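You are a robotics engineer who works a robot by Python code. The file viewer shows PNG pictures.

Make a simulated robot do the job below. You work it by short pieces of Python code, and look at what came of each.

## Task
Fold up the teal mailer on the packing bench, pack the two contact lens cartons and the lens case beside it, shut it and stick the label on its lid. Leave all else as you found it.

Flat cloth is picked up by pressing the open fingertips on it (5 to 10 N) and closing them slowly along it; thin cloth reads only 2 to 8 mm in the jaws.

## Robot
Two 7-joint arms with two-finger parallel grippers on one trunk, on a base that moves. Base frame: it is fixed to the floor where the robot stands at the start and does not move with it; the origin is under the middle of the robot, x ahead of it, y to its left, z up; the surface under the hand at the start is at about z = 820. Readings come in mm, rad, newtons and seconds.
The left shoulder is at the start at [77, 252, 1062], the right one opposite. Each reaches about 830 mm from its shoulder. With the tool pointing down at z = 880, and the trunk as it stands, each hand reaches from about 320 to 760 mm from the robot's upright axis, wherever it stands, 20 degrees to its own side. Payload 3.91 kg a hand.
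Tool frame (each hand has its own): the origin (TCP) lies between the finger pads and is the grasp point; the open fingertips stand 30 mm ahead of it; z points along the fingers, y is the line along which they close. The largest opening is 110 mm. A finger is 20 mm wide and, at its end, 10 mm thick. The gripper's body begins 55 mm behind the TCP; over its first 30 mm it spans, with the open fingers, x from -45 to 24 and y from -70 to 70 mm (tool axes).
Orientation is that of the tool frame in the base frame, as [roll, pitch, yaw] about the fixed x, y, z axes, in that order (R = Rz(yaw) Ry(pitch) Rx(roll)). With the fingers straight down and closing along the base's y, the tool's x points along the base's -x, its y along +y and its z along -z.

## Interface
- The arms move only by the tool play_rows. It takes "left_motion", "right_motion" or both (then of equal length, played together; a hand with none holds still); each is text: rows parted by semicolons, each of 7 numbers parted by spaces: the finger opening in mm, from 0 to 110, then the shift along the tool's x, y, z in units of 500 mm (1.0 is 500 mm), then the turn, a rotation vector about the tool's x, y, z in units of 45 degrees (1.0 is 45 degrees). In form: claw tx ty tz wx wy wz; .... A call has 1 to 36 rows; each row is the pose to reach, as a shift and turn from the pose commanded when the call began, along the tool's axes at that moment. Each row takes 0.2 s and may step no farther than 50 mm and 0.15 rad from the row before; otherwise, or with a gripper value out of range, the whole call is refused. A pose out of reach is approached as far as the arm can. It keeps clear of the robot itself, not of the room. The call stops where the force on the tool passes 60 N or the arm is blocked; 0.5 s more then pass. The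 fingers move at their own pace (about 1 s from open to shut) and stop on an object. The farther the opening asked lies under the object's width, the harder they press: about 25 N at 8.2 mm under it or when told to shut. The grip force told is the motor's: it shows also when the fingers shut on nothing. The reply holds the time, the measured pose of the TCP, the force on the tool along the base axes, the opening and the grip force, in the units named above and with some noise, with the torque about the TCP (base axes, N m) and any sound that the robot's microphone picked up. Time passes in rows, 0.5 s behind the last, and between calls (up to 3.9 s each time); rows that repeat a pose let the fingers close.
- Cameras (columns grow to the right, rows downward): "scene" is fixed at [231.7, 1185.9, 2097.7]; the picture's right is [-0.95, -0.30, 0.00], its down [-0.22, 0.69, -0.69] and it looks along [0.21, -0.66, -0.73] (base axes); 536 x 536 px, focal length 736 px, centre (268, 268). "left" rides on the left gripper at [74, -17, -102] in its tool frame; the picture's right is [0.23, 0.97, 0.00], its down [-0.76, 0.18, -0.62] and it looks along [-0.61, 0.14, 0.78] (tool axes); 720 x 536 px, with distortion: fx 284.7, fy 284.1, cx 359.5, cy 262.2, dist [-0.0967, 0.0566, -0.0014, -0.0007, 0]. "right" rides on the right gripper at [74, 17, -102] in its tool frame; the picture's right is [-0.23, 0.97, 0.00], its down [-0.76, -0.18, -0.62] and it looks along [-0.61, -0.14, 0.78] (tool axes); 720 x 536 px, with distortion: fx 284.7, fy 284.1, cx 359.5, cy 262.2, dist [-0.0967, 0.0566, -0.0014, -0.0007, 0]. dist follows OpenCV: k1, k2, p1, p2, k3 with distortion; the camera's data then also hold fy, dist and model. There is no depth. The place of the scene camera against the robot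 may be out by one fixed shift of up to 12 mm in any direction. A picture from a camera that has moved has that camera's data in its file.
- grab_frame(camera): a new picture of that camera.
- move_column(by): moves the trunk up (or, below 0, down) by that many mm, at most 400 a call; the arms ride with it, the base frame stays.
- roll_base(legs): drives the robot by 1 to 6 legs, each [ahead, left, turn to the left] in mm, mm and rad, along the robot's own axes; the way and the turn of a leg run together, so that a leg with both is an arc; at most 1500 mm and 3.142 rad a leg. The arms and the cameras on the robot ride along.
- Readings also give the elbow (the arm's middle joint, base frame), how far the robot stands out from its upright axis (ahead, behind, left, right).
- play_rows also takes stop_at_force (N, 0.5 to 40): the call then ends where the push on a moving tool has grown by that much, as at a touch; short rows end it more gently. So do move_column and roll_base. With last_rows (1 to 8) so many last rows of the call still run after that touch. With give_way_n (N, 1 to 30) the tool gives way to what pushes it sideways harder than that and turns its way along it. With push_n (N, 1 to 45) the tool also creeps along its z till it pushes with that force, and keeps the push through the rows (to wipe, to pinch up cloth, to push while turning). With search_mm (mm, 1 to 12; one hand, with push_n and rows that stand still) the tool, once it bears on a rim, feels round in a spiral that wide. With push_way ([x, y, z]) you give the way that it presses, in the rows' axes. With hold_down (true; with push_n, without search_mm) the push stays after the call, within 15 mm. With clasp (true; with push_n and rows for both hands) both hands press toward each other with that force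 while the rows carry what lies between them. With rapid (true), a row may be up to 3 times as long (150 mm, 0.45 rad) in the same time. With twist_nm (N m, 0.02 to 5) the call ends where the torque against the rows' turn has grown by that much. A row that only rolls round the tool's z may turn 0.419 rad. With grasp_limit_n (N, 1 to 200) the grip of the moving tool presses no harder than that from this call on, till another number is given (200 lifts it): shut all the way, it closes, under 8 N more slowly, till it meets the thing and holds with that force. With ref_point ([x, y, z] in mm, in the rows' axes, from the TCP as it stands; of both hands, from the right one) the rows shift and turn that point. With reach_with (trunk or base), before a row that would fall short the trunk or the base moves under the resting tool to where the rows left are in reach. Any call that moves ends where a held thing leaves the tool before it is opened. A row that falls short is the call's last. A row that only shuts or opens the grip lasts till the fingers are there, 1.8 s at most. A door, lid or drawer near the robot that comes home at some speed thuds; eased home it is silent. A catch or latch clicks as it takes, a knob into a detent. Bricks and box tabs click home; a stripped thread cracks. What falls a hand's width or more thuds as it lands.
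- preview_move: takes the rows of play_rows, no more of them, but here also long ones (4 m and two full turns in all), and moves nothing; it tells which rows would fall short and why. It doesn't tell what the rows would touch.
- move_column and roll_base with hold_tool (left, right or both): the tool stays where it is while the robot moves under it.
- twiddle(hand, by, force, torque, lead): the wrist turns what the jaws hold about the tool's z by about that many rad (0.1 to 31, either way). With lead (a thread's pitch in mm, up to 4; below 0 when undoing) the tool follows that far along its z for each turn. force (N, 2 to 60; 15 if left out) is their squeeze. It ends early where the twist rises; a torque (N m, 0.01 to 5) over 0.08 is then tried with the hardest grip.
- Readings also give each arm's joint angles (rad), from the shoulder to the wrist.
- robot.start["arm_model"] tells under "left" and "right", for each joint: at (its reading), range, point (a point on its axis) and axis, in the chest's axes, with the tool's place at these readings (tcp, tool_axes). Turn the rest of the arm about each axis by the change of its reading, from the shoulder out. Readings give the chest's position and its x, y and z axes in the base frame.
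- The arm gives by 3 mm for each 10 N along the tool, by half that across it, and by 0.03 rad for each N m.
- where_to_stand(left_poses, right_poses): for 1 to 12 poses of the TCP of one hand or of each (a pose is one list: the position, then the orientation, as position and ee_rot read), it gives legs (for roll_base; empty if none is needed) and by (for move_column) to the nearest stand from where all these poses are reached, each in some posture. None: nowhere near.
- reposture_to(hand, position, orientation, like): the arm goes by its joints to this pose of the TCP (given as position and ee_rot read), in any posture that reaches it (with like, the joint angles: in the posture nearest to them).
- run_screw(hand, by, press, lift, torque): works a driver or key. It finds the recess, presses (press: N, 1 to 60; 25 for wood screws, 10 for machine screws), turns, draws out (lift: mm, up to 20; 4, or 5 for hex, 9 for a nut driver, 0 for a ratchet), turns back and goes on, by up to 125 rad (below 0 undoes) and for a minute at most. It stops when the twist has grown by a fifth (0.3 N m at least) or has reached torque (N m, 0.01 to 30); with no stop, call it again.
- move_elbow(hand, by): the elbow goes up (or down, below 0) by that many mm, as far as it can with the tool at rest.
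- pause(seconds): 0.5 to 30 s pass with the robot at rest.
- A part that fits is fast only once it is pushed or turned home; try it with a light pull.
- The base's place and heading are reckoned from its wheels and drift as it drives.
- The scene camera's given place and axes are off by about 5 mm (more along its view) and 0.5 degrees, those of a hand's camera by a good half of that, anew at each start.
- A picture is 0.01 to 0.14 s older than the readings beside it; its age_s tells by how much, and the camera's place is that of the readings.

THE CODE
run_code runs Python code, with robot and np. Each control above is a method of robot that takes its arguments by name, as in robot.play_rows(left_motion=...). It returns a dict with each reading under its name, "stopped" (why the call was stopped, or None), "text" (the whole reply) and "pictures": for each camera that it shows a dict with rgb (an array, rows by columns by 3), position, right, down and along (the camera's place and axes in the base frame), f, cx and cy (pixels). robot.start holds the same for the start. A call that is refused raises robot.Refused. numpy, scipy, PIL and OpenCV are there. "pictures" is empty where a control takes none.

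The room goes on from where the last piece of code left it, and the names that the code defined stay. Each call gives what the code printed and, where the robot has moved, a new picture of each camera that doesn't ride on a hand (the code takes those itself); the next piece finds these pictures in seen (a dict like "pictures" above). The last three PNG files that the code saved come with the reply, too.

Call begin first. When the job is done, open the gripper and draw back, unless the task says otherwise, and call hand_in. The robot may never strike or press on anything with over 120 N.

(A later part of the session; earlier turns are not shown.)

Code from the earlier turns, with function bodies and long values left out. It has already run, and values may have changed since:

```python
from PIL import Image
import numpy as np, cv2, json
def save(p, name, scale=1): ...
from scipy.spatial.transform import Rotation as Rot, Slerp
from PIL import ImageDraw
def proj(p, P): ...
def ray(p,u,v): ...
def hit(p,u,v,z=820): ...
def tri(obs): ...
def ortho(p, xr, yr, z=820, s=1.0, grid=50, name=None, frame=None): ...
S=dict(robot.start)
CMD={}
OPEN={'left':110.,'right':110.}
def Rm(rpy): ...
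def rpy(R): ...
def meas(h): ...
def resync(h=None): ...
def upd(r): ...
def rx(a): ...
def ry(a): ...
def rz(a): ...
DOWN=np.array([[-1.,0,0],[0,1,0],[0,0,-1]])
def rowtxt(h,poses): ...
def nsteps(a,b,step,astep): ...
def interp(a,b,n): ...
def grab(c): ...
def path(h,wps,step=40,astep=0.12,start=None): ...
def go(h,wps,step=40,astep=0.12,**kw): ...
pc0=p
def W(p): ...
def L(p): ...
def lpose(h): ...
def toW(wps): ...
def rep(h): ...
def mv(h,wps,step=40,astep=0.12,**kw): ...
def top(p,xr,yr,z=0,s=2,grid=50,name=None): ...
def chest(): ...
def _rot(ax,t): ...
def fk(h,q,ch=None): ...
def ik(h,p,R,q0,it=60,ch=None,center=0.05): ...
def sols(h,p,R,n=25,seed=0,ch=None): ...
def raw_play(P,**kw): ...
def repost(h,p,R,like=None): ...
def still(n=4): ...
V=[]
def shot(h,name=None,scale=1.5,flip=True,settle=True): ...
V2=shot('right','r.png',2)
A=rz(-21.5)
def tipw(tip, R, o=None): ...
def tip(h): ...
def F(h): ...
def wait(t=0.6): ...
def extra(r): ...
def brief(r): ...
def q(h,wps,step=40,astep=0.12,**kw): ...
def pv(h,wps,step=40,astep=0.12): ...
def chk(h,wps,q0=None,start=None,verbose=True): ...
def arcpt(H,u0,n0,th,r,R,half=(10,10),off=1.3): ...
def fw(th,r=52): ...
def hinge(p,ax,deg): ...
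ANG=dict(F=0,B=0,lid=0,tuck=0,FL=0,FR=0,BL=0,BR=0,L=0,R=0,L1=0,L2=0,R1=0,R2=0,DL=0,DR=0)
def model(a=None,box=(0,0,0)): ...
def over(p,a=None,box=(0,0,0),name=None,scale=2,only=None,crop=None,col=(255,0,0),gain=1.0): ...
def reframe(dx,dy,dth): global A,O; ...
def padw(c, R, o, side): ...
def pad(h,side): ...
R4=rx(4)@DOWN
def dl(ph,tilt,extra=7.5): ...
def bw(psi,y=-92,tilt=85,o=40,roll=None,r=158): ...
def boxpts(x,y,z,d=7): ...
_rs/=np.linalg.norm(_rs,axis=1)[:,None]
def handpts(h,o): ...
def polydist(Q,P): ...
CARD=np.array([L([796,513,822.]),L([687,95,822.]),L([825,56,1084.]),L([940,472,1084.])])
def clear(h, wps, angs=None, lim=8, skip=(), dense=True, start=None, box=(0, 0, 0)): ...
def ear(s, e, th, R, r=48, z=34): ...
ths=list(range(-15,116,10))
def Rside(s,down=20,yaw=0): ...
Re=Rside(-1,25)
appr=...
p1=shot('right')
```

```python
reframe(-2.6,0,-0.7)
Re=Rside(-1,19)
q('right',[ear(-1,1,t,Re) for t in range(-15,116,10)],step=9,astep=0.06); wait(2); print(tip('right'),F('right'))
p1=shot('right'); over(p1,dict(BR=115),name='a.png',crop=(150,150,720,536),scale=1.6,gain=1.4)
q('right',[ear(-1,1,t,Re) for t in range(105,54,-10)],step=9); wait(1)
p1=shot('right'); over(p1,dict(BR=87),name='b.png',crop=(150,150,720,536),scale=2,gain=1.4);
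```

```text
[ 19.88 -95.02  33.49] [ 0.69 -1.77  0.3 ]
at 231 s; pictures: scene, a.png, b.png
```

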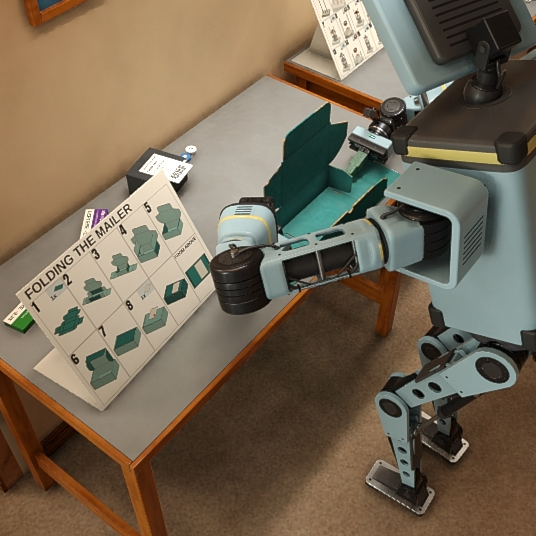

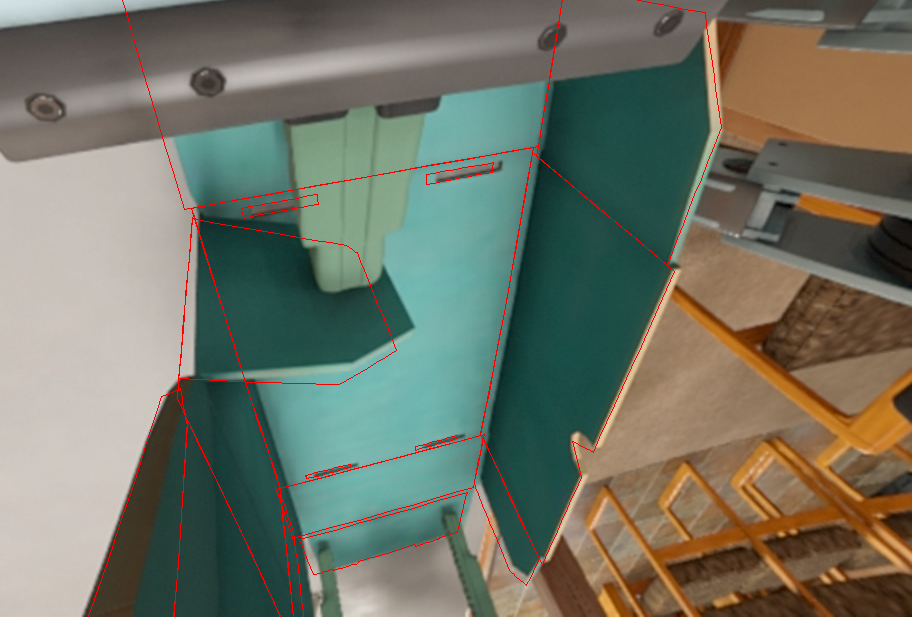

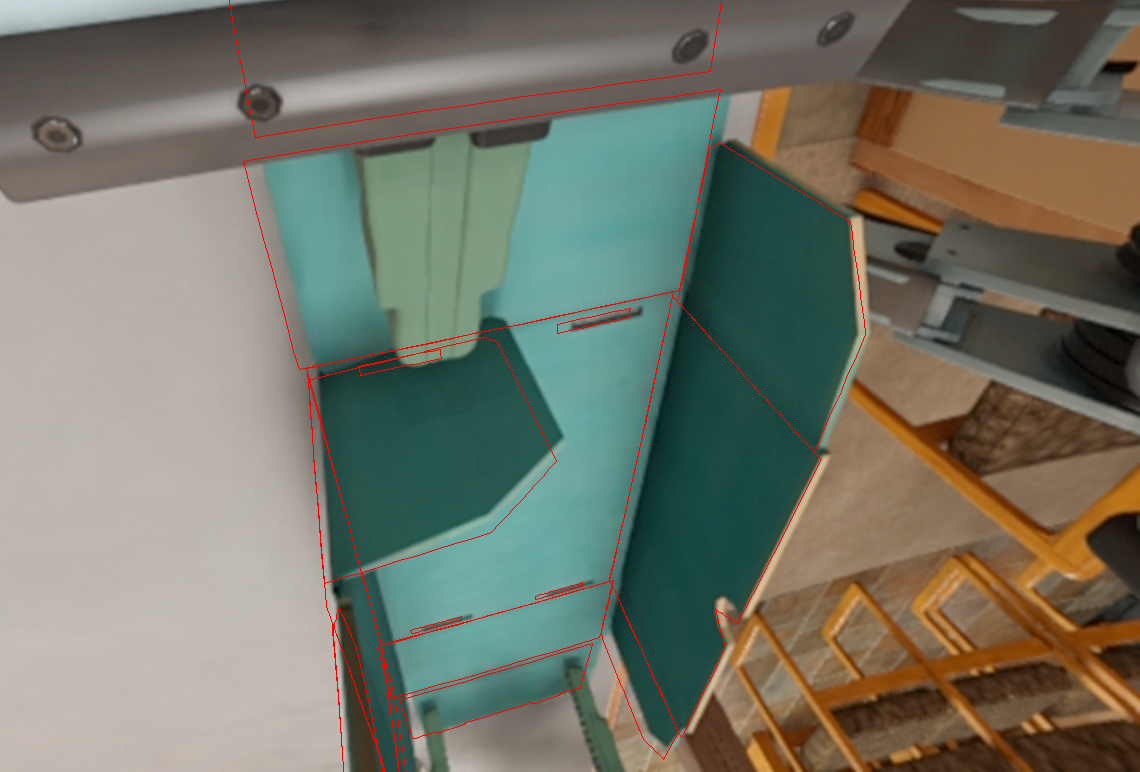

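```python
q('right',[ear(-1,1,t,Re) for t in (70,85,100,112,123)],step=9,astep=0.06); wait(1.5)
q('right',[ear(-1,1,t,Re) for t in range(110,54,-12)],step=9); wait(0.6)
p1=shot('right'); over(p1,dict(BR=87),name='b.png',crop=(150,150,720,536),scale=1.6,gain=1.4);
def fingerov(p,P0,R0,o,name,crop,scale=4):
    im=Image.fromarray(np.ascontiguousarray((255*(p['rgb'][::-1,::-1]/255.)**0.6).astype(np.uint8))).resize((720*scale,536*scale),Image.BICUBIC); d=ImageDraw.Draw(im)
    for s in(1,-1):
        for x in(10,-10):
            pts=np.array([[x,s*o/2,-40],[x,s*o/2,30],[x,s*(o/2+10),30],[x,s*(o/2+10),8]])@R0.T+P0
            uv=(np.array([719,535])-proj(p,pts)+0.5)*scale; d.line([tuple(u) for u in uv],fill='red')
    im.crop([c*scale for c in crop]).save(name)
st=robot.start
fingerov(V[0],V[0]['position']*0+0,np.eye(3),110,'x.png',(0,0,10,10))
def camtool(h):
    p=shot(h,settle=False); P,R=meas(h)
    return dict(p,position=R.T@(p['position']-P),right=R.T@p['right'],down=R.T@p['down'],along=R.T@p['along'])
CT={h:camtool(h) for h in('left','right')}
print({k:v for k,v in CT['right'].items() if k in('position','right','down','along')})
fingerov(dict(CT['right'],rgb=V2['rgb']),np.zeros(3),np.eye(3),110,'fr.png',(170,210,530,370))
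fingerov(dict(CT['left'],rgb=pc0['rgb']),np.zeros(3),np.eye(3),110,'fl.png',(190,210,550,380))
```

```text
{'position': array([  72.76,   18.79, -103.12]), 'right': array([-0.23,  0.97, -0.  ]), 'down': array([-0.76, -0.18, -0.62]), 'along': array([-0.61, -0.14,  0.78])}
at 237 s; pictures: scene, x.png, fr.png, fl.png
```

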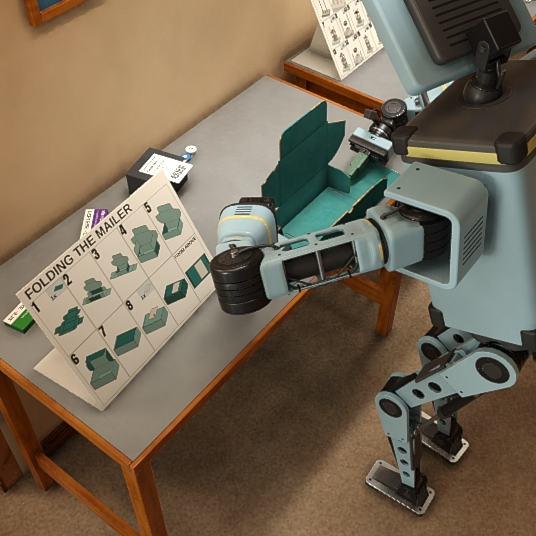

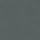

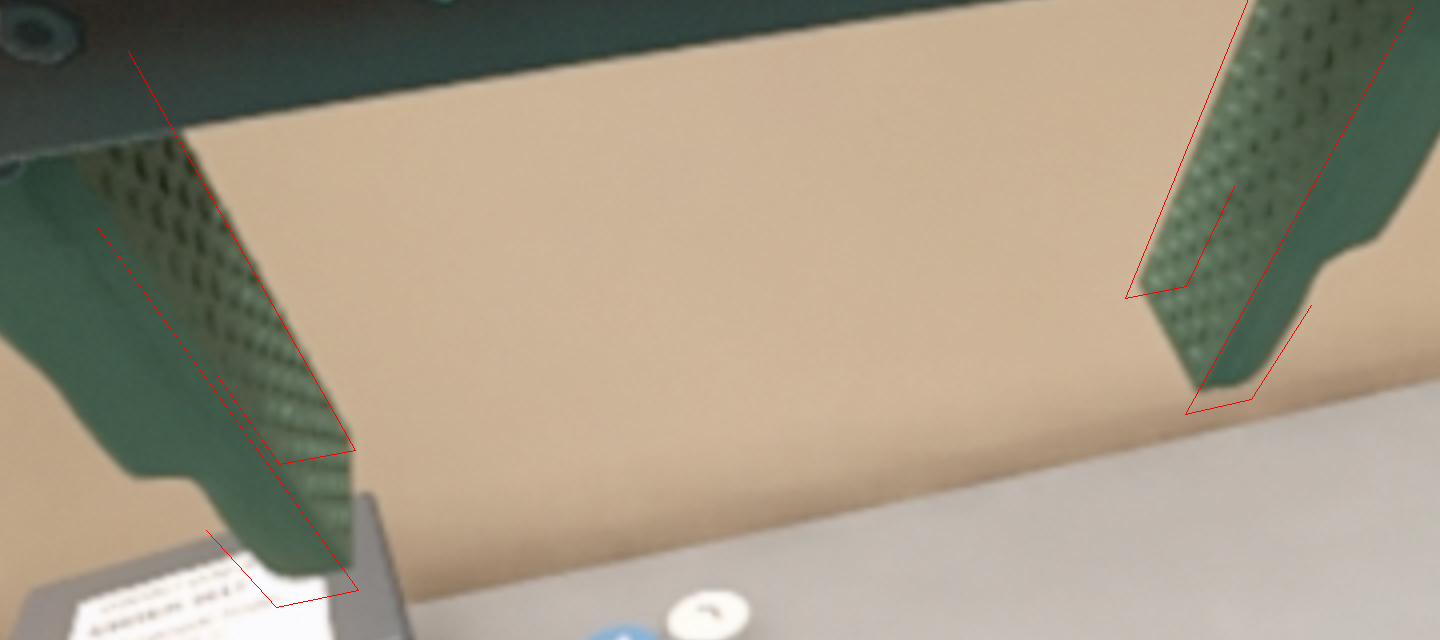

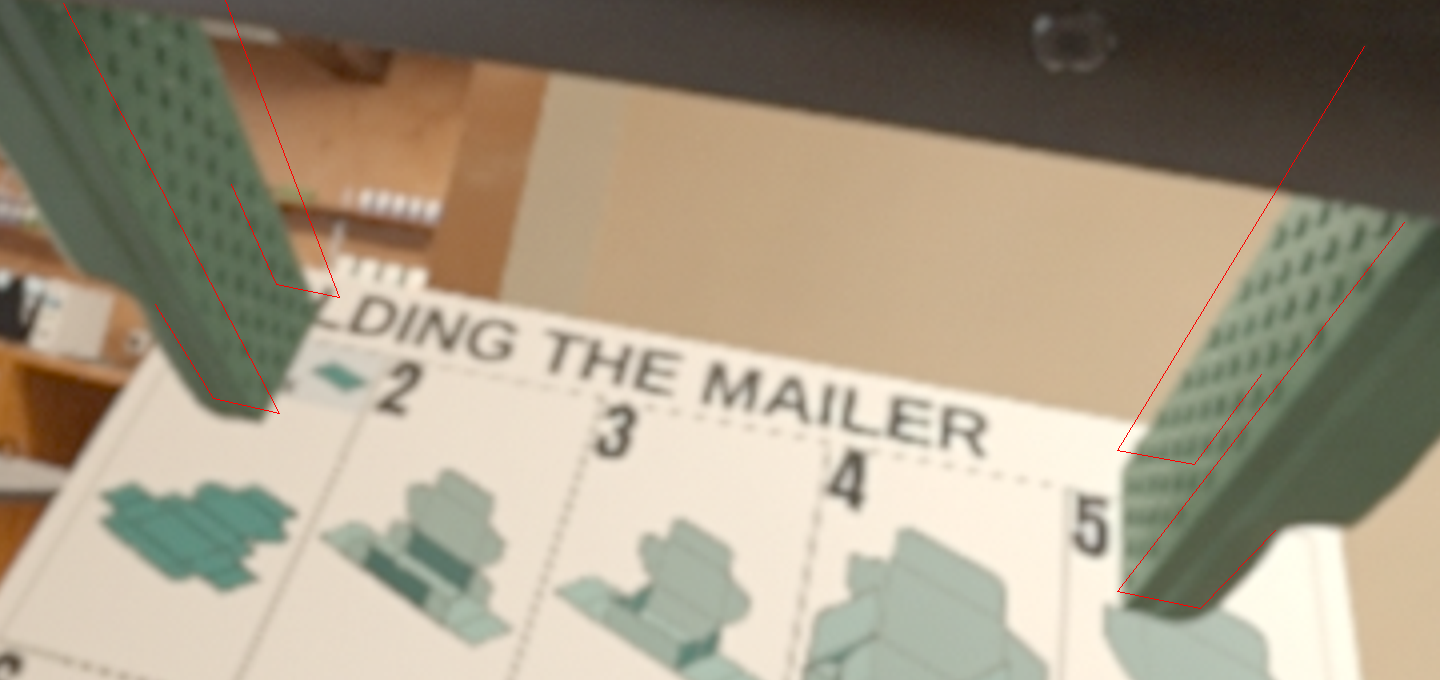

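```python
from scipy.optimize import least_squares
obs={'right':((170,210),[((-10,55),(351,441)),((10,55),(351,566)),((-10,-55),(1139,284)),((10,-55),(1198,391))]),
     'left':((190,210),[((-10,55),(314,305)),((10,55),(262,421)),((-10,-55),(1124,463)),((10,-55),(1126,606))])}
CORR={}
def applyc(p,x):
    C=np.stack([p['right'],p['down'],p['along']],1); C2=C@Rot.from_rotvec(x[3:]).as_matrix()
    return dict(p,position=p['position']+C@x[:3],right=C2[:,0],down=C2[:,1],along=C2[:,2])
for h,(o0,ob) in obs.items():
    def res(x):
        p=applyc(CT[h],x); r=[]
        for (a,b),uv in ob:
            t=np.array([719,535])-(np.array(uv)/4+o0-0.5); r+=list((proj(p,np.array([a,b,30.]))-t)/0.6)
        return np.r_[r,x[:3]/2.5,x[3:]/0.005]
    s=least_squares(res,np.zeros(6)); CORR[h]=s.x; print(h,s.x[:3],np.degrees(s.x[3:]),res(s.x)[:8], applyc(CT[h],s.x)['position'])
def grab(c):
    p=robot.grab_frame(camera=c)['pictures'][c]
    return applyc(p,CORR[c]) if c in CORR else p
ANG.update(BR=86)
appr=[tipw((10,-200,50),Re,0),tipw((-97,-200,45),Re,0),ear(-1,-1,-15,Re)]
ths=list(range(-15,116,10))+[120]
clear('right',appr); clear('right',[ear(-1,-1,t,Re) for t in ths],[dict(FR=max(t,0)) for t in ths],skip=['FR'])
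chk('right',appr+[ear(-1,-1,t,Re) for t in ths])
if pv('right',appr+[ear(-1,-1,t,Re) for t in ths]):
    mv('right',appr,step=20)
    p1=shot('right'); over(p1,name='a.png',crop=(0,150,720,536),scale=1.8,gain=1.4)
```

```text
right [ 0.03 -3.19  2.89] [-0.12  0.18  0.  ] [-0.07  3.7  -1.   -3.34  1.42  1.86 -0.13 -1.97] [ 73.43  18.99 -98.87]
left [-0.77  0.33  4.98] [-0.08 -0.15  0.07] [-2.67  0.87  1.7  -1.05  0.05  1.16  0.63 -0.84] [ 69.54 -15.05 -98.34]
clear: {}
clear: {}
rows 24 maxerr 0.0 margin,joint,row (np.float64(0.43), 4, 8) q [ 0.49  0.65 -0.49  1.91  1.75 -1.05  1.89] elbow [-286.81 -457.15   99.39]
preview: every row is in reach
t=240 ok
  right p [ -93.6 -179.1   44.7] err [-1.3 -1.4  0.9] 0.3deg F [-0.2 -0.1  0.1] open 0.0 grip 17.7
at 241 s; pictures: scene, a.png
```

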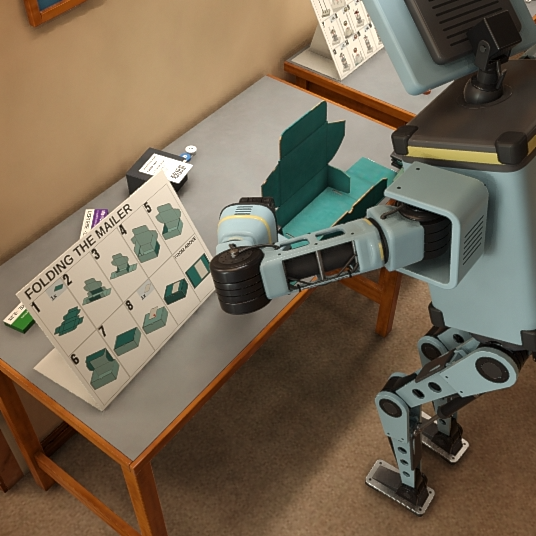

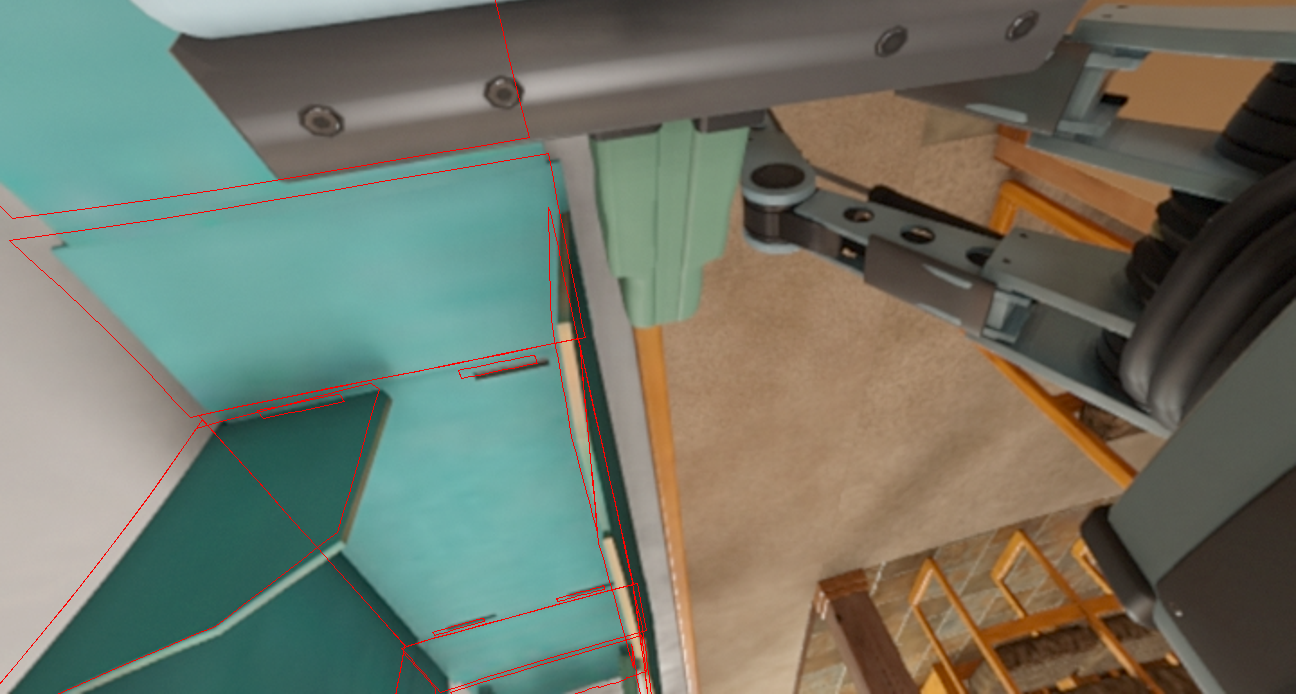

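```python
def res(X):
    r=[]
    for k,(h,(o0,ob)) in enumerate(obs.items()):
        x=X[6*k:6*k+6]; p=applyc(CT[h],x)
        for (a,b),uv in ob:
            t=np.array([719,535])-(np.array(uv)/4+o0-0.5); r+=list((proj(p,np.array([a*(1+X[12]/10),b*(1+X[13]/55),30.+X[14]]))-t)/0.6)
        r+=list(x[:3]/2.5)+list(x[3:]/0.005)
    return np.r_[r,X[12:]/1.5]
s=least_squares(res,np.zeros(15)); print(s.x,np.abs(res(s.x)).max()); CORR['right']=s.x[:6]; CORR['left']=s.x[6:12]
reframe(-3,0,-0.6)
q('right',[ear(-1,-1,t,Re) for t in ths],step=9,astep=0.06); wait(1.5); print(tip('right'),F('right'))
q('right',[ear(-1,-1,t,Re) for t in range(110,54,-12)],step=9); wait(0.6)
p1=shot('right'); over(p1,dict(FR=86),name='b.png',crop=(0,150,720,536),scale=1.8,gain=1.4);
```

```text
[ 0.38 -2.08 -0.45  0.    0.   -0.   -1.01  1.48  1.68  0.   -0.    0.   -0.54  1.3  -0.48] 1.4268924646654095
[-24.44 -90.35  33.88] [-0.33 -0.78  0.2 ]
at 250 s; pictures: scene, b.png
```

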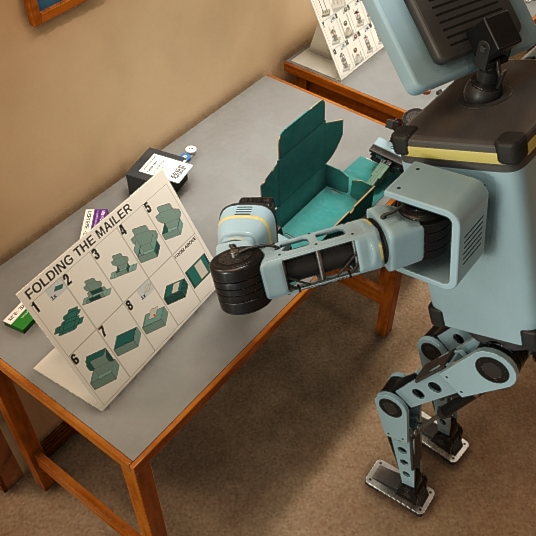

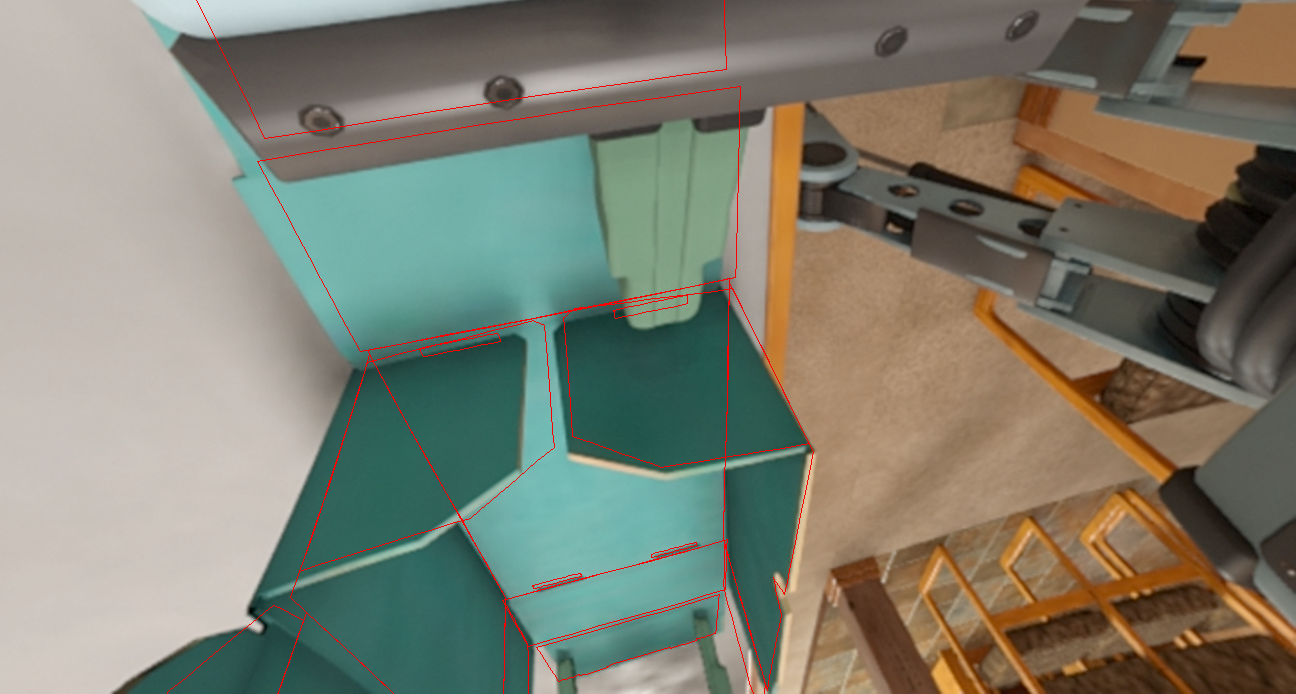

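```python
ANG.update(FR=87,BR=87,B=88,F=91)
reframe(2,0,0.7)
mv('right',[tipw((-45,-200,60),Re,0),tipw((-20,-250,130),Rside(-1,50),60)],step=25)
RL=rx(-10)@rz(-90)@DOWN
wp=[tipw((0,220,40),RL,90),tipw((-22,200,120),RL,66),tipw((-15,70,110),RL,66),tipw((-12,68,14),RL,66)]
clear('left',wp[1:],start=wp[0]); chk('left',wp)
if pv('left',wp):
    mv('left',wp[:1],step=8); mv('left',wp[1:3],step=25); p1=shot('left'); over(p1,name='a.png',crop=(0,150,720,536),scale=1.6,gain=1.2)
wp2=[tipw((-20,-230,130),DOWN,110)]
clear('right',wp2); mv('right',wp2); p2=shot('right'); over(p2,name='b.png',crop=(0,150,720,536),scale=1.8,gain=1.2);
```

```text
t=252 ok
  right p [ -23.9 -270.8  153.3] err [-3.9 -1.6  0.3] 0.1deg F [ 1.  -0.3 -0.5] open 60.4 grip 0.1
clear: {'finger-F': (4.9, 2)}
rows 14 maxerr 0.0 margin,joint,row (np.float64(0.26), 4, 4) q [ 1.62  0.61 -1.65  2.04  1.24 -1.29 -0.12] elbow [-76.02 405.12 274.41]
preview: every row is in reach
t=254 ok
  left p [  0.7 224.6  71.3] err [ 0.7 -0.6  1.8] 0.4deg F [-0.5  0.7 -0.1] open 89.8 grip 0.1
t=257 ok
  left p [-15.   73.9 140.4] err [ 0.  -1.3  0.9] 0.2deg F [ 0.7 -0.3  0.3] open 65.7 grip 0.0
clear: {}
t=261 ok
  right p [ -21.8 -230.6  161.1] err [-1.8 -0.6  1.1] 0.3deg F [-0.9 -0.4 -0.3] open 110.2 grip 0.0
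at 262 s; pictures: scene, a.png, b.png
```

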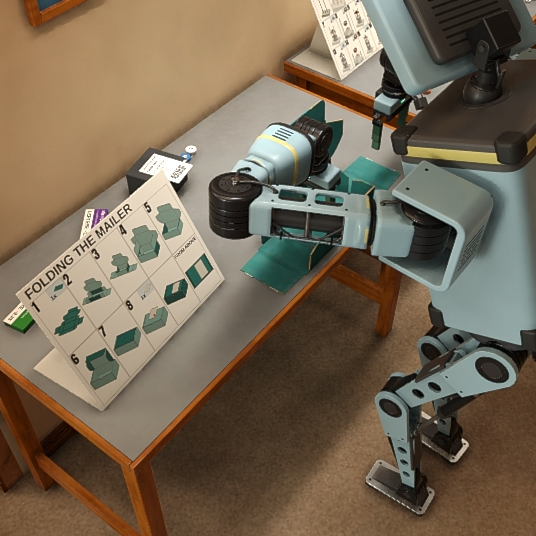

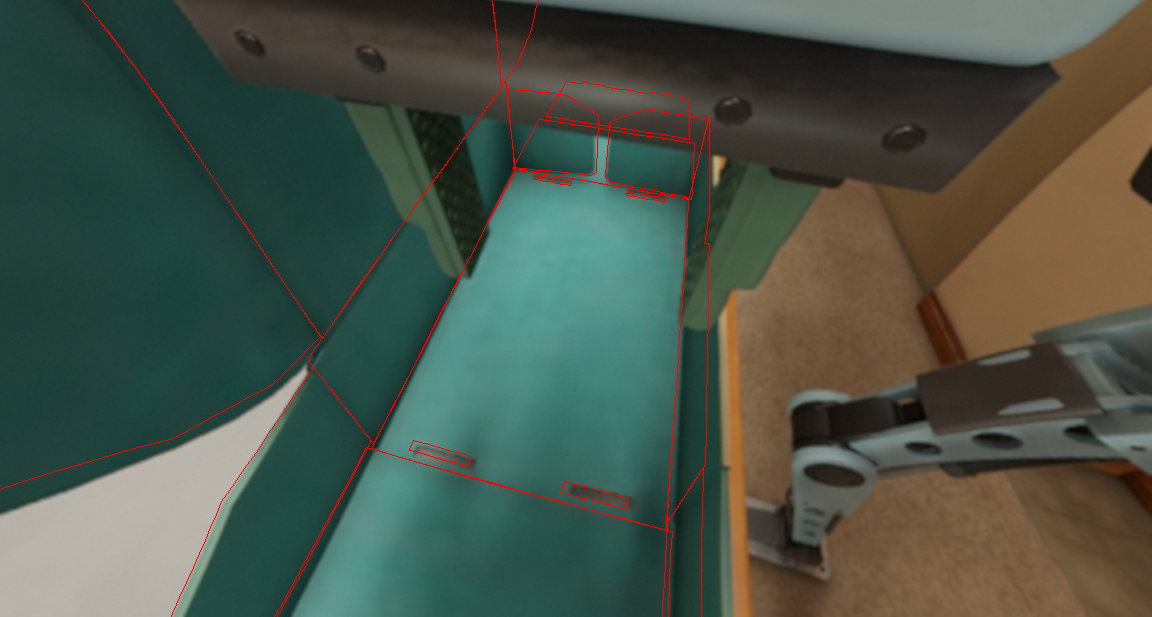

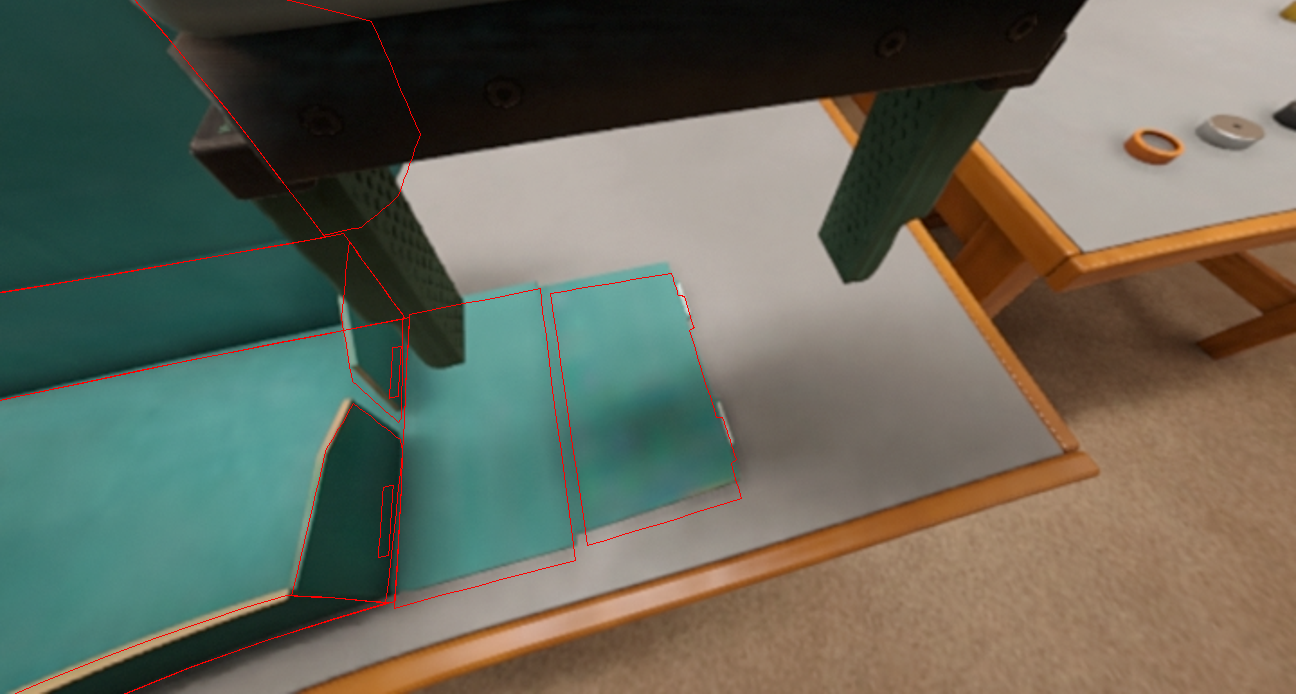

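```python
reframe(1.5,0,1.2)
mv('left',[tipw((-9,68,95),RL,62),tipw((-9,68,14),RL,62)],step=15); mv('left',[tipw((-9,68,-6.5),RL,62)],step=4)
mv('right',[padw((-5,-275,20),R4,110,-1),padw((-5,-273,4),R4,110,-1)],step=20)
q('right',[padw((-5,-270,-0.8),R4,110,-1)],step=1.5); wait(); print(pad('right',-1),F('right'))
for y in [-266,-264,-262.5,-261,-259.5,-258]:
    q('right',[padw((-5,y,-0.8),R4,110,-1)],step=1); wait(0.8); print(y,pad('right',-1),F('right'))
    if F('right')[1]<-3: break
p1=shot('right'); over(p1,name='a.png',crop=(150,200,620,500),scale=2.4);
```

```text
t=264 ok
  left p [-9.2 73.3 43.4] err [-0.2  0.1 -0.1] 0.2deg F [-0.1  0.1 -0.2] open 61.6 grip 0.1
t=265 ok
  left p [-9.8 72.6 33.7] err [-0.8 -0.6 10.7] 0.3deg F [-2.6  4.9 27.5] open 61.6 grip 0.1
t=268 ok
  right p [  -8.4 -220.8   39.2] err [-3.4 -0.6  1.4] 0.4deg F [ 0.1 -0.4  0.6] open 110.2 grip 0.0
[  -7.67 -271.93    1.39] [0.33 0.55 0.6 ]
-266 [  -7.12 -267.29   -0.11] [ 1.  -0.7  0.8]
-264 [  -6.68 -264.19    0.44] [ 0.51 -0.24 -0.6 ]
-262.5 [  -7.8  -263.33    0.84] [ 0.04 -0.41  0.9 ]
-261 [  -7.13 -261.73    0.9 ] [ 0.36 -1.89  1.  ]
-259.5 [  -6.99 -261.61    0.81] [-0.42 -4.72  1.  ]
at 278 s; pictures: scene, a.png
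```

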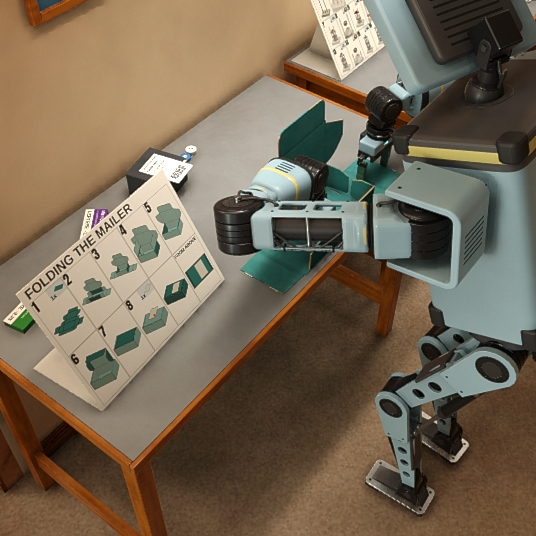

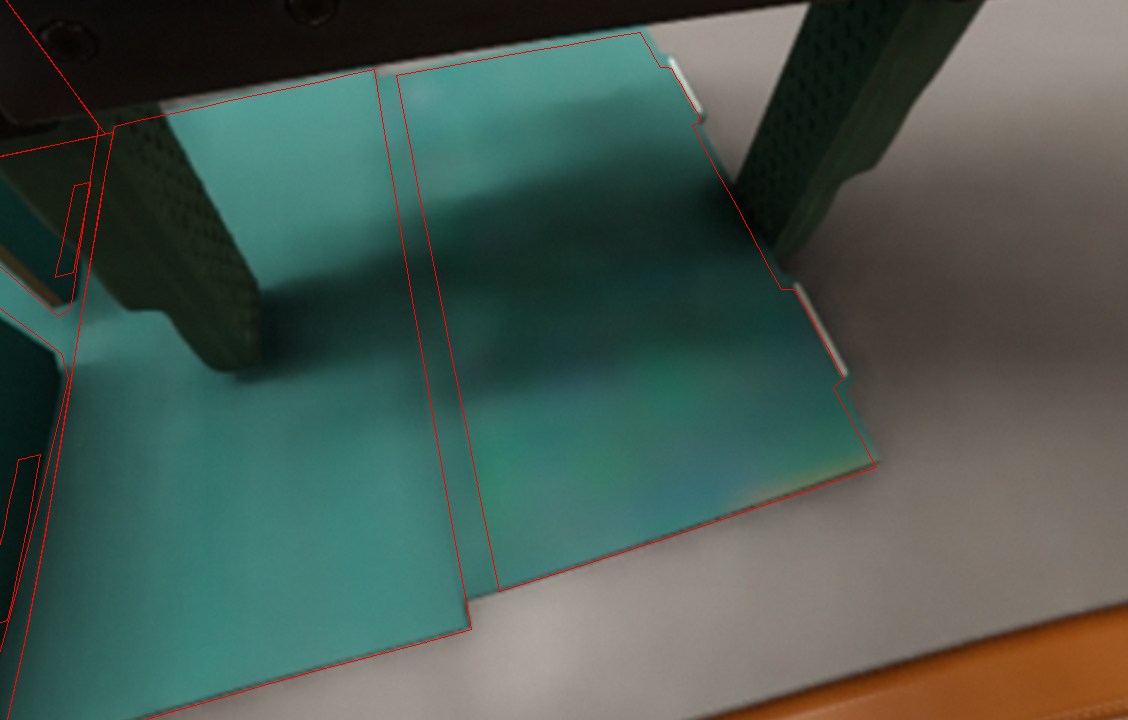

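```python
def sl(s,ph,tilt,extra=4.3,x=-5): return padw((x,s*(188+76*np.cos(np.radians(ph))-extra),76*np.sin(np.radians(ph))),rx(-s*tilt)@DOWN,110,s)
q('right',[sl(-1,2,5),sl(-1,5,7),sl(-1,9,11),sl(-1,13,16)],step=2,astep=0.03); wait(); print(pad('right',-1),F('right'))
p1=shot('right'); over(p1,name='a.png',crop=(150,200,620,500),scale=2);
wp=[sl(-1,16,25),sl(-1,18,40),sl(-1,19,55),padw((-5,-228,25),rx(55)@DOWN,110,-1)]
if F('right')[1]<-0.8 and pv('right',wp):
    q('right',wp[:3],step=2,astep=0.05); wait(); print(pad('right',-1),F('right'))
    q('right',wp[3:],step=3); wait(); print(pad('right',-1),F('right'))
    p1=shot('right'); over(p1,name='b.png',crop=(100,200,620,536),scale=2);
```

```text
[  -7.62 -259.89   16.98] [-0.7  -2.48 -0.2 ]
preview: every row is in reach
[  -8.33 -256.77   24.53] [0.19 0.07 0.3 ]
[  -8.32 -229.51   25.82] [-0.5  -0.08  0.  ]
at 292 s; pictures: scene, a.png, b.png
```

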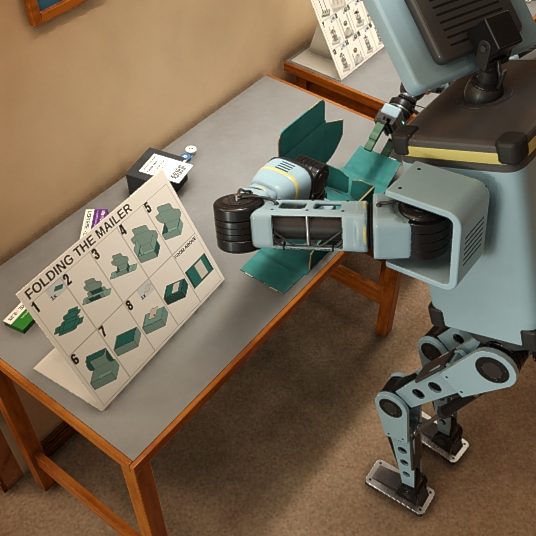

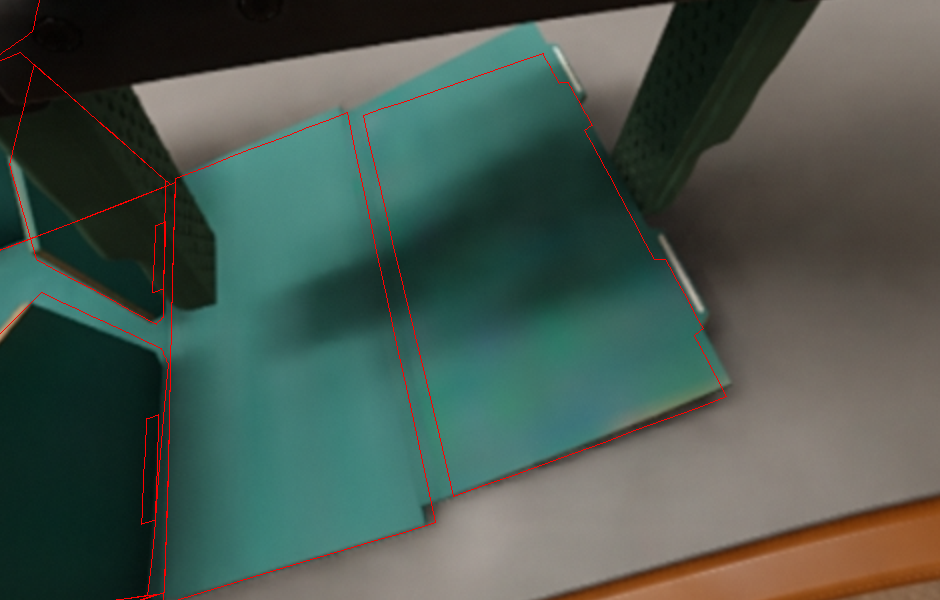

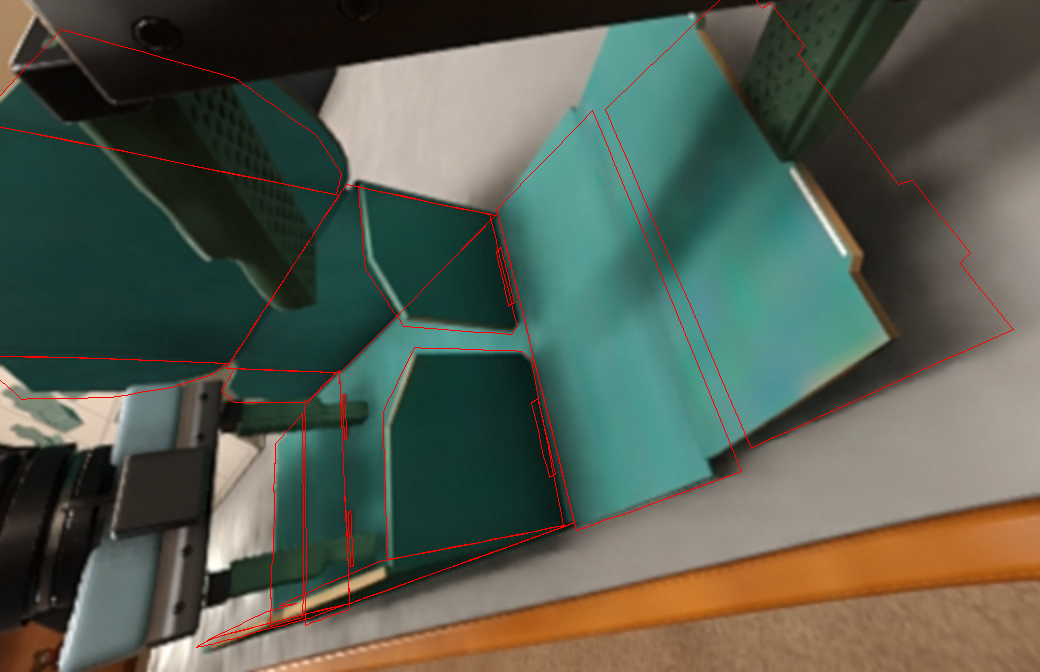

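```python
def sw(s,psi,tilt,o,r=124,x=-5):
    t=np.radians(psi); return padw((x,s*(108.3+r*np.cos(t)),r*np.sin(t)),rx(-s*tilt)@DOWN,o,s)
def ro(s,al,tilt,o,r=52,x=-5):
    t=np.radians(al); return padw((x,s*(106.5-r*np.sin(t)+1.3*np.cos(t)),78.5+r*np.cos(t)+1.3*np.sin(t)),rx(-s*tilt)@DOWN,o,s)
def stage1(s):
    return [sw(s,20,55,110),sw(s,30,48,110),sw(s,40,40,100),sw(s,50,32,90),sw(s,60,27,80),sw(s,70,25,70),sw(s,80,25,66),sw(s,90,25,66),sw(s,98,25,66)],[ro(s,a,25,66) for a in (30,40,50,60,70)]
w1,w2=stage1(-1)
an=[dict(R=max(p-11,0),R1=14,R2=14) for p in(20,30,40,50,60,70,80,90,98)]+[dict(R=90,R1=a/2,R2=a/2) for a in(30,40,50,60,70)]
clear('right',w1+w2,an,skip=['R2']); chk('right',w1+w2)
if pv('right',w1+w2):
    q('right',w1[:5],step=7,astep=0.06); wait(); print(pad('right',-1),F('right'))
    p1=shot('right'); over(p1,dict(R=49,R1=14,R2=14),name='a.png',crop=(100,200,620,536),scale=2,gain=1.3)
    q('right',w1[5:],step=7,astep=0.06); wait(); print(pad('right',-1),F('right'))
    p1=shot('right'); over(p1,dict(R=87,R1=14,R2=14),name='b.png',crop=(100,200,620,536),scale=2,gain=1.3)
```

```text
clear: {}
rows 14 maxerr 0.0 margin,joint,row (np.float64(0.35), 4, 4) q [ 1.62  0.58 -1.4   2.06  1.4  -1.25  1.42] elbow [ -77.44 -419.97  283.05]
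preview: every row is in reach
[  -7.58 -172.    108.59] [-0.06 -0.13  0.3 ]
[ -7.96 -92.   124.27] [-0.6  -1.28 -0.4 ]
at 301 s; pictures: scene, a.png, b.png
```

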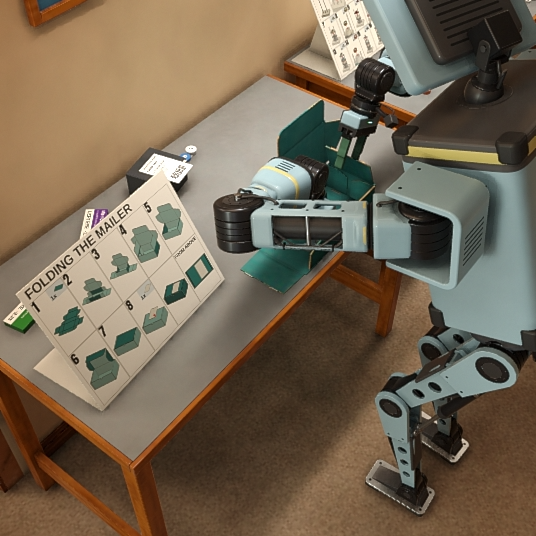

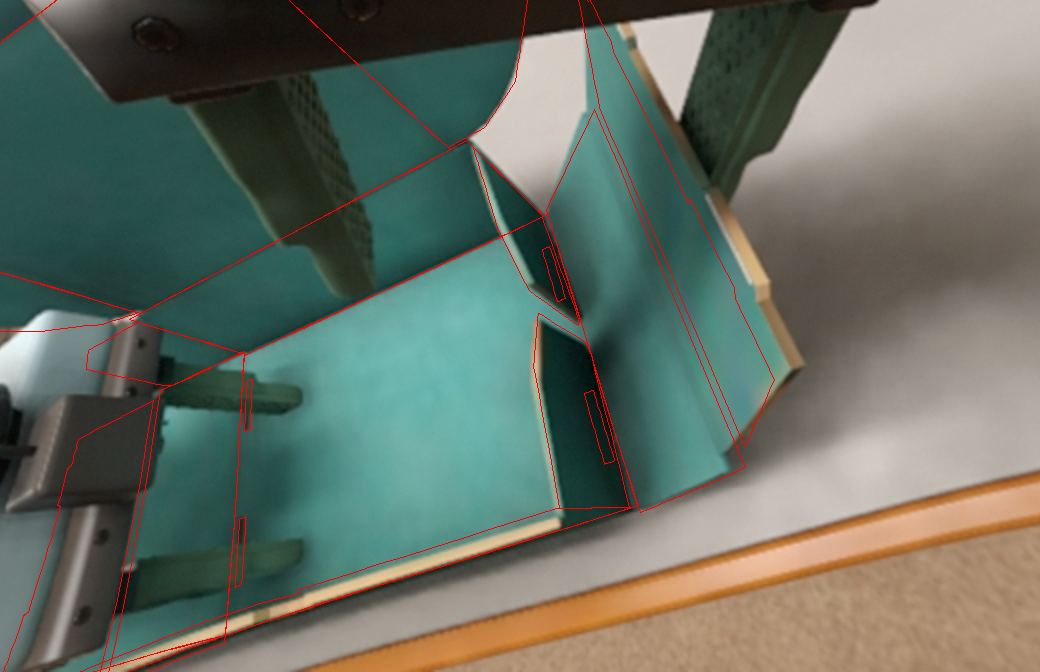

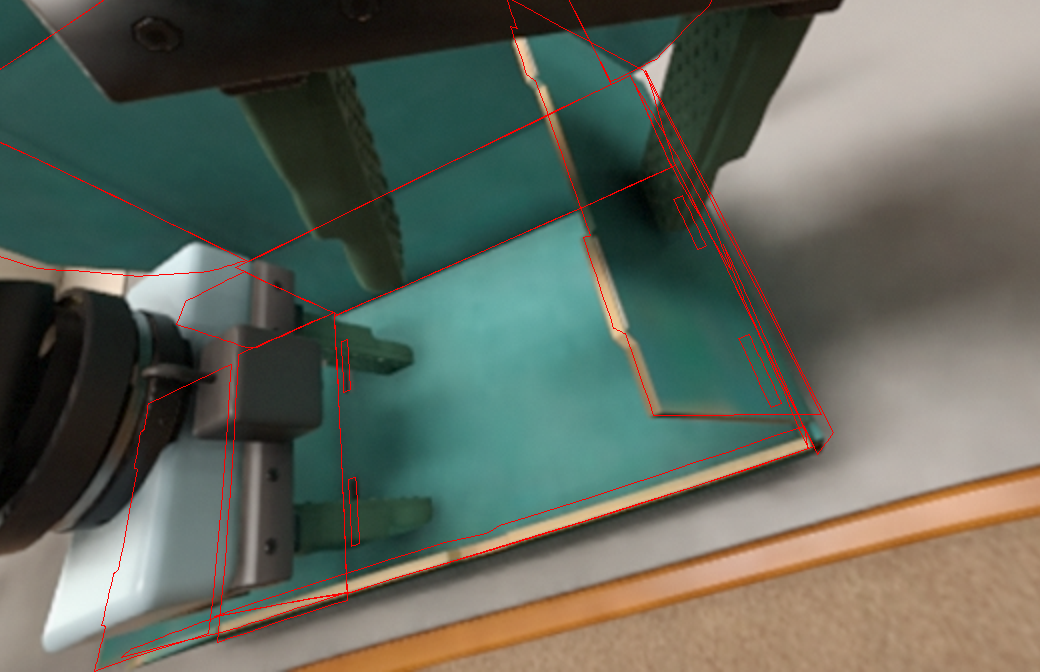

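```python
q('right',[ro(-1,a,25,66) for a in (30,40,50,60,70,80)],step=7); wait(1); print(pad('right',-1),F('right'),F('left'))
p1=shot('right'); over(p1,dict(R=90,R1=40,R2=40),name='a.png',crop=(100,200,620,536),scale=2,gain=1.3)
q('right',[ro(-1,a,25,70) for a in (65,50,35)]+[sw(-1,90,25,80),sw(-1,78,25,90),sw(-1,68,25,100)],step=9); wait(1); print(pad('right',-1),F('right'))
p1=shot('right'); over(p1,dict(R=62,R1=15,R2=10),name='b.png',crop=(100,200,620,536),scale=2,gain=1.3);
```

```text
[ -9.25 -54.81  90.57] [-1.31  0.38  3.6 ] [-0.76  3.87 24.5 ]
[  -7.31 -155.41  115.15] [-0.2   0.25 -1.1 ]
at 310 s; pictures: scene, a.png, b.png
```

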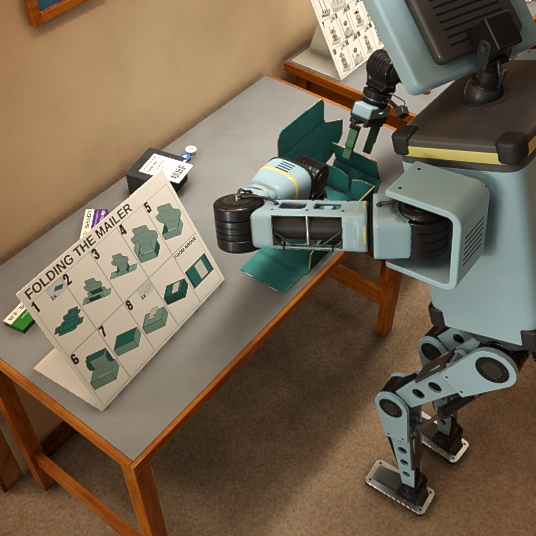

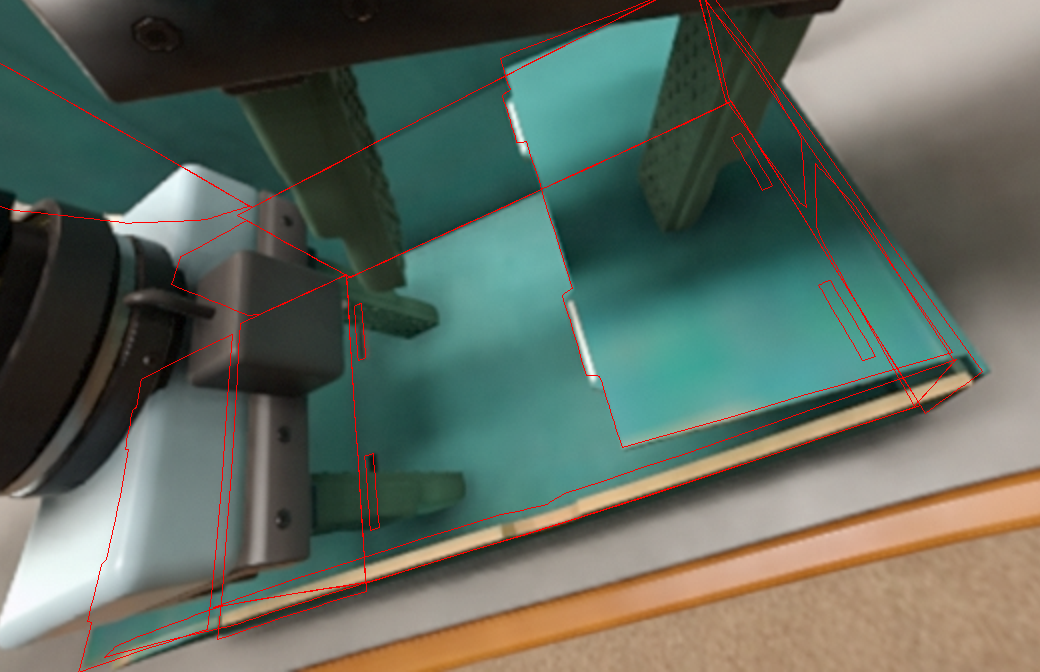

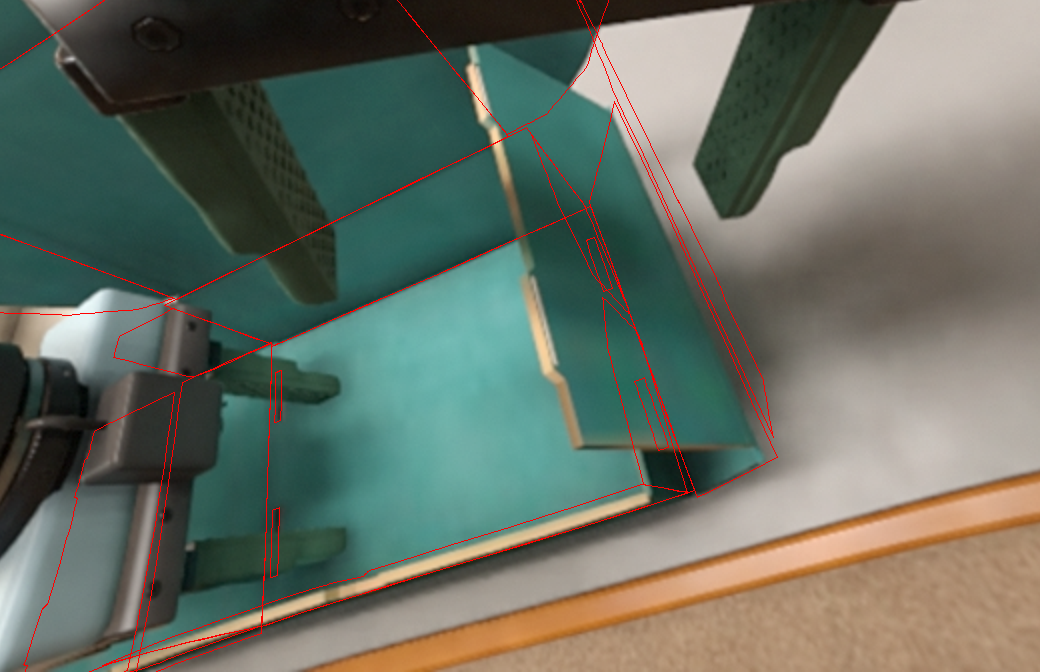

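```python
def roll(s,al,x=-3,R=DOWN,yo=None):
    t=np.radians(al)
    if al<90: r=65; yi=103.5-r*np.sin(t)+1.3*np.cos(t)+10; z=79+r*np.cos(t)+1.3*np.sin(t)
    else: r=55; yi=103-r*np.sin(t)+1.3*np.cos(t); z=79+r*np.cos(t)+1.3*np.sin(t)
    if yo is None: yo=np.interp(al,[0,90,105,120,135,180],[170,130,120,113.5,111.5,111])
    return tipw((x,s*(yi+yo)/2,z),R,yo-yi)
def innerw(s,y,z,o,x=-3): return tipw((x,s*(y+o/2),z),DOWN,o)
s=-1
pre=[padw((-5,-185,135),rx(20)@DOWN,100,-1),tipw((-5,-185,175),rx(10)@DOWN,80),innerw(s,150,165,75),innerw(s,135,128,75)]
mid=[innerw(s,110,126,75),innerw(s,85,118,75),innerw(s,65,106,78),roll(s,78),roll(s,90)]
clear('right',pre,dict(R=66,R1=28,R2=28)); chk('right',pre+mid+[roll(s,a) for a in range(100,171,10)])
if pv('right',pre+mid+[roll(s,a) for a in range(100,171,10)]):
    q('right',pre,step=20); p1=shot('right'); over(p1,dict(R=66,R1=28,R2=28),name='a.png',crop=(100,200,620,536),scale=1.6,gain=1.3)
    q('right',mid,step=6); wait(); print(pad('right',1),F('right'))
    p1=shot('right'); over(p1,dict(R=90,R1=45,R2=45),name='b.png',crop=(100,200,620,536),scale=2,gain=1.3)
```

```text
clear: {}
rows 21 maxerr 0.0 margin,joint,row (np.float64(0.35), 4, 3) q [ 1.72  0.51 -1.72  1.96  1.3  -1.41  1.47] elbow [ -61.79 -399.52  300.92]
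preview: every row is in reach
[ -5.65 -47.21  82.09] [ 0.61 -0.21  0.6 ]
at 318 s; pictures: scene, a.png, b.png
```

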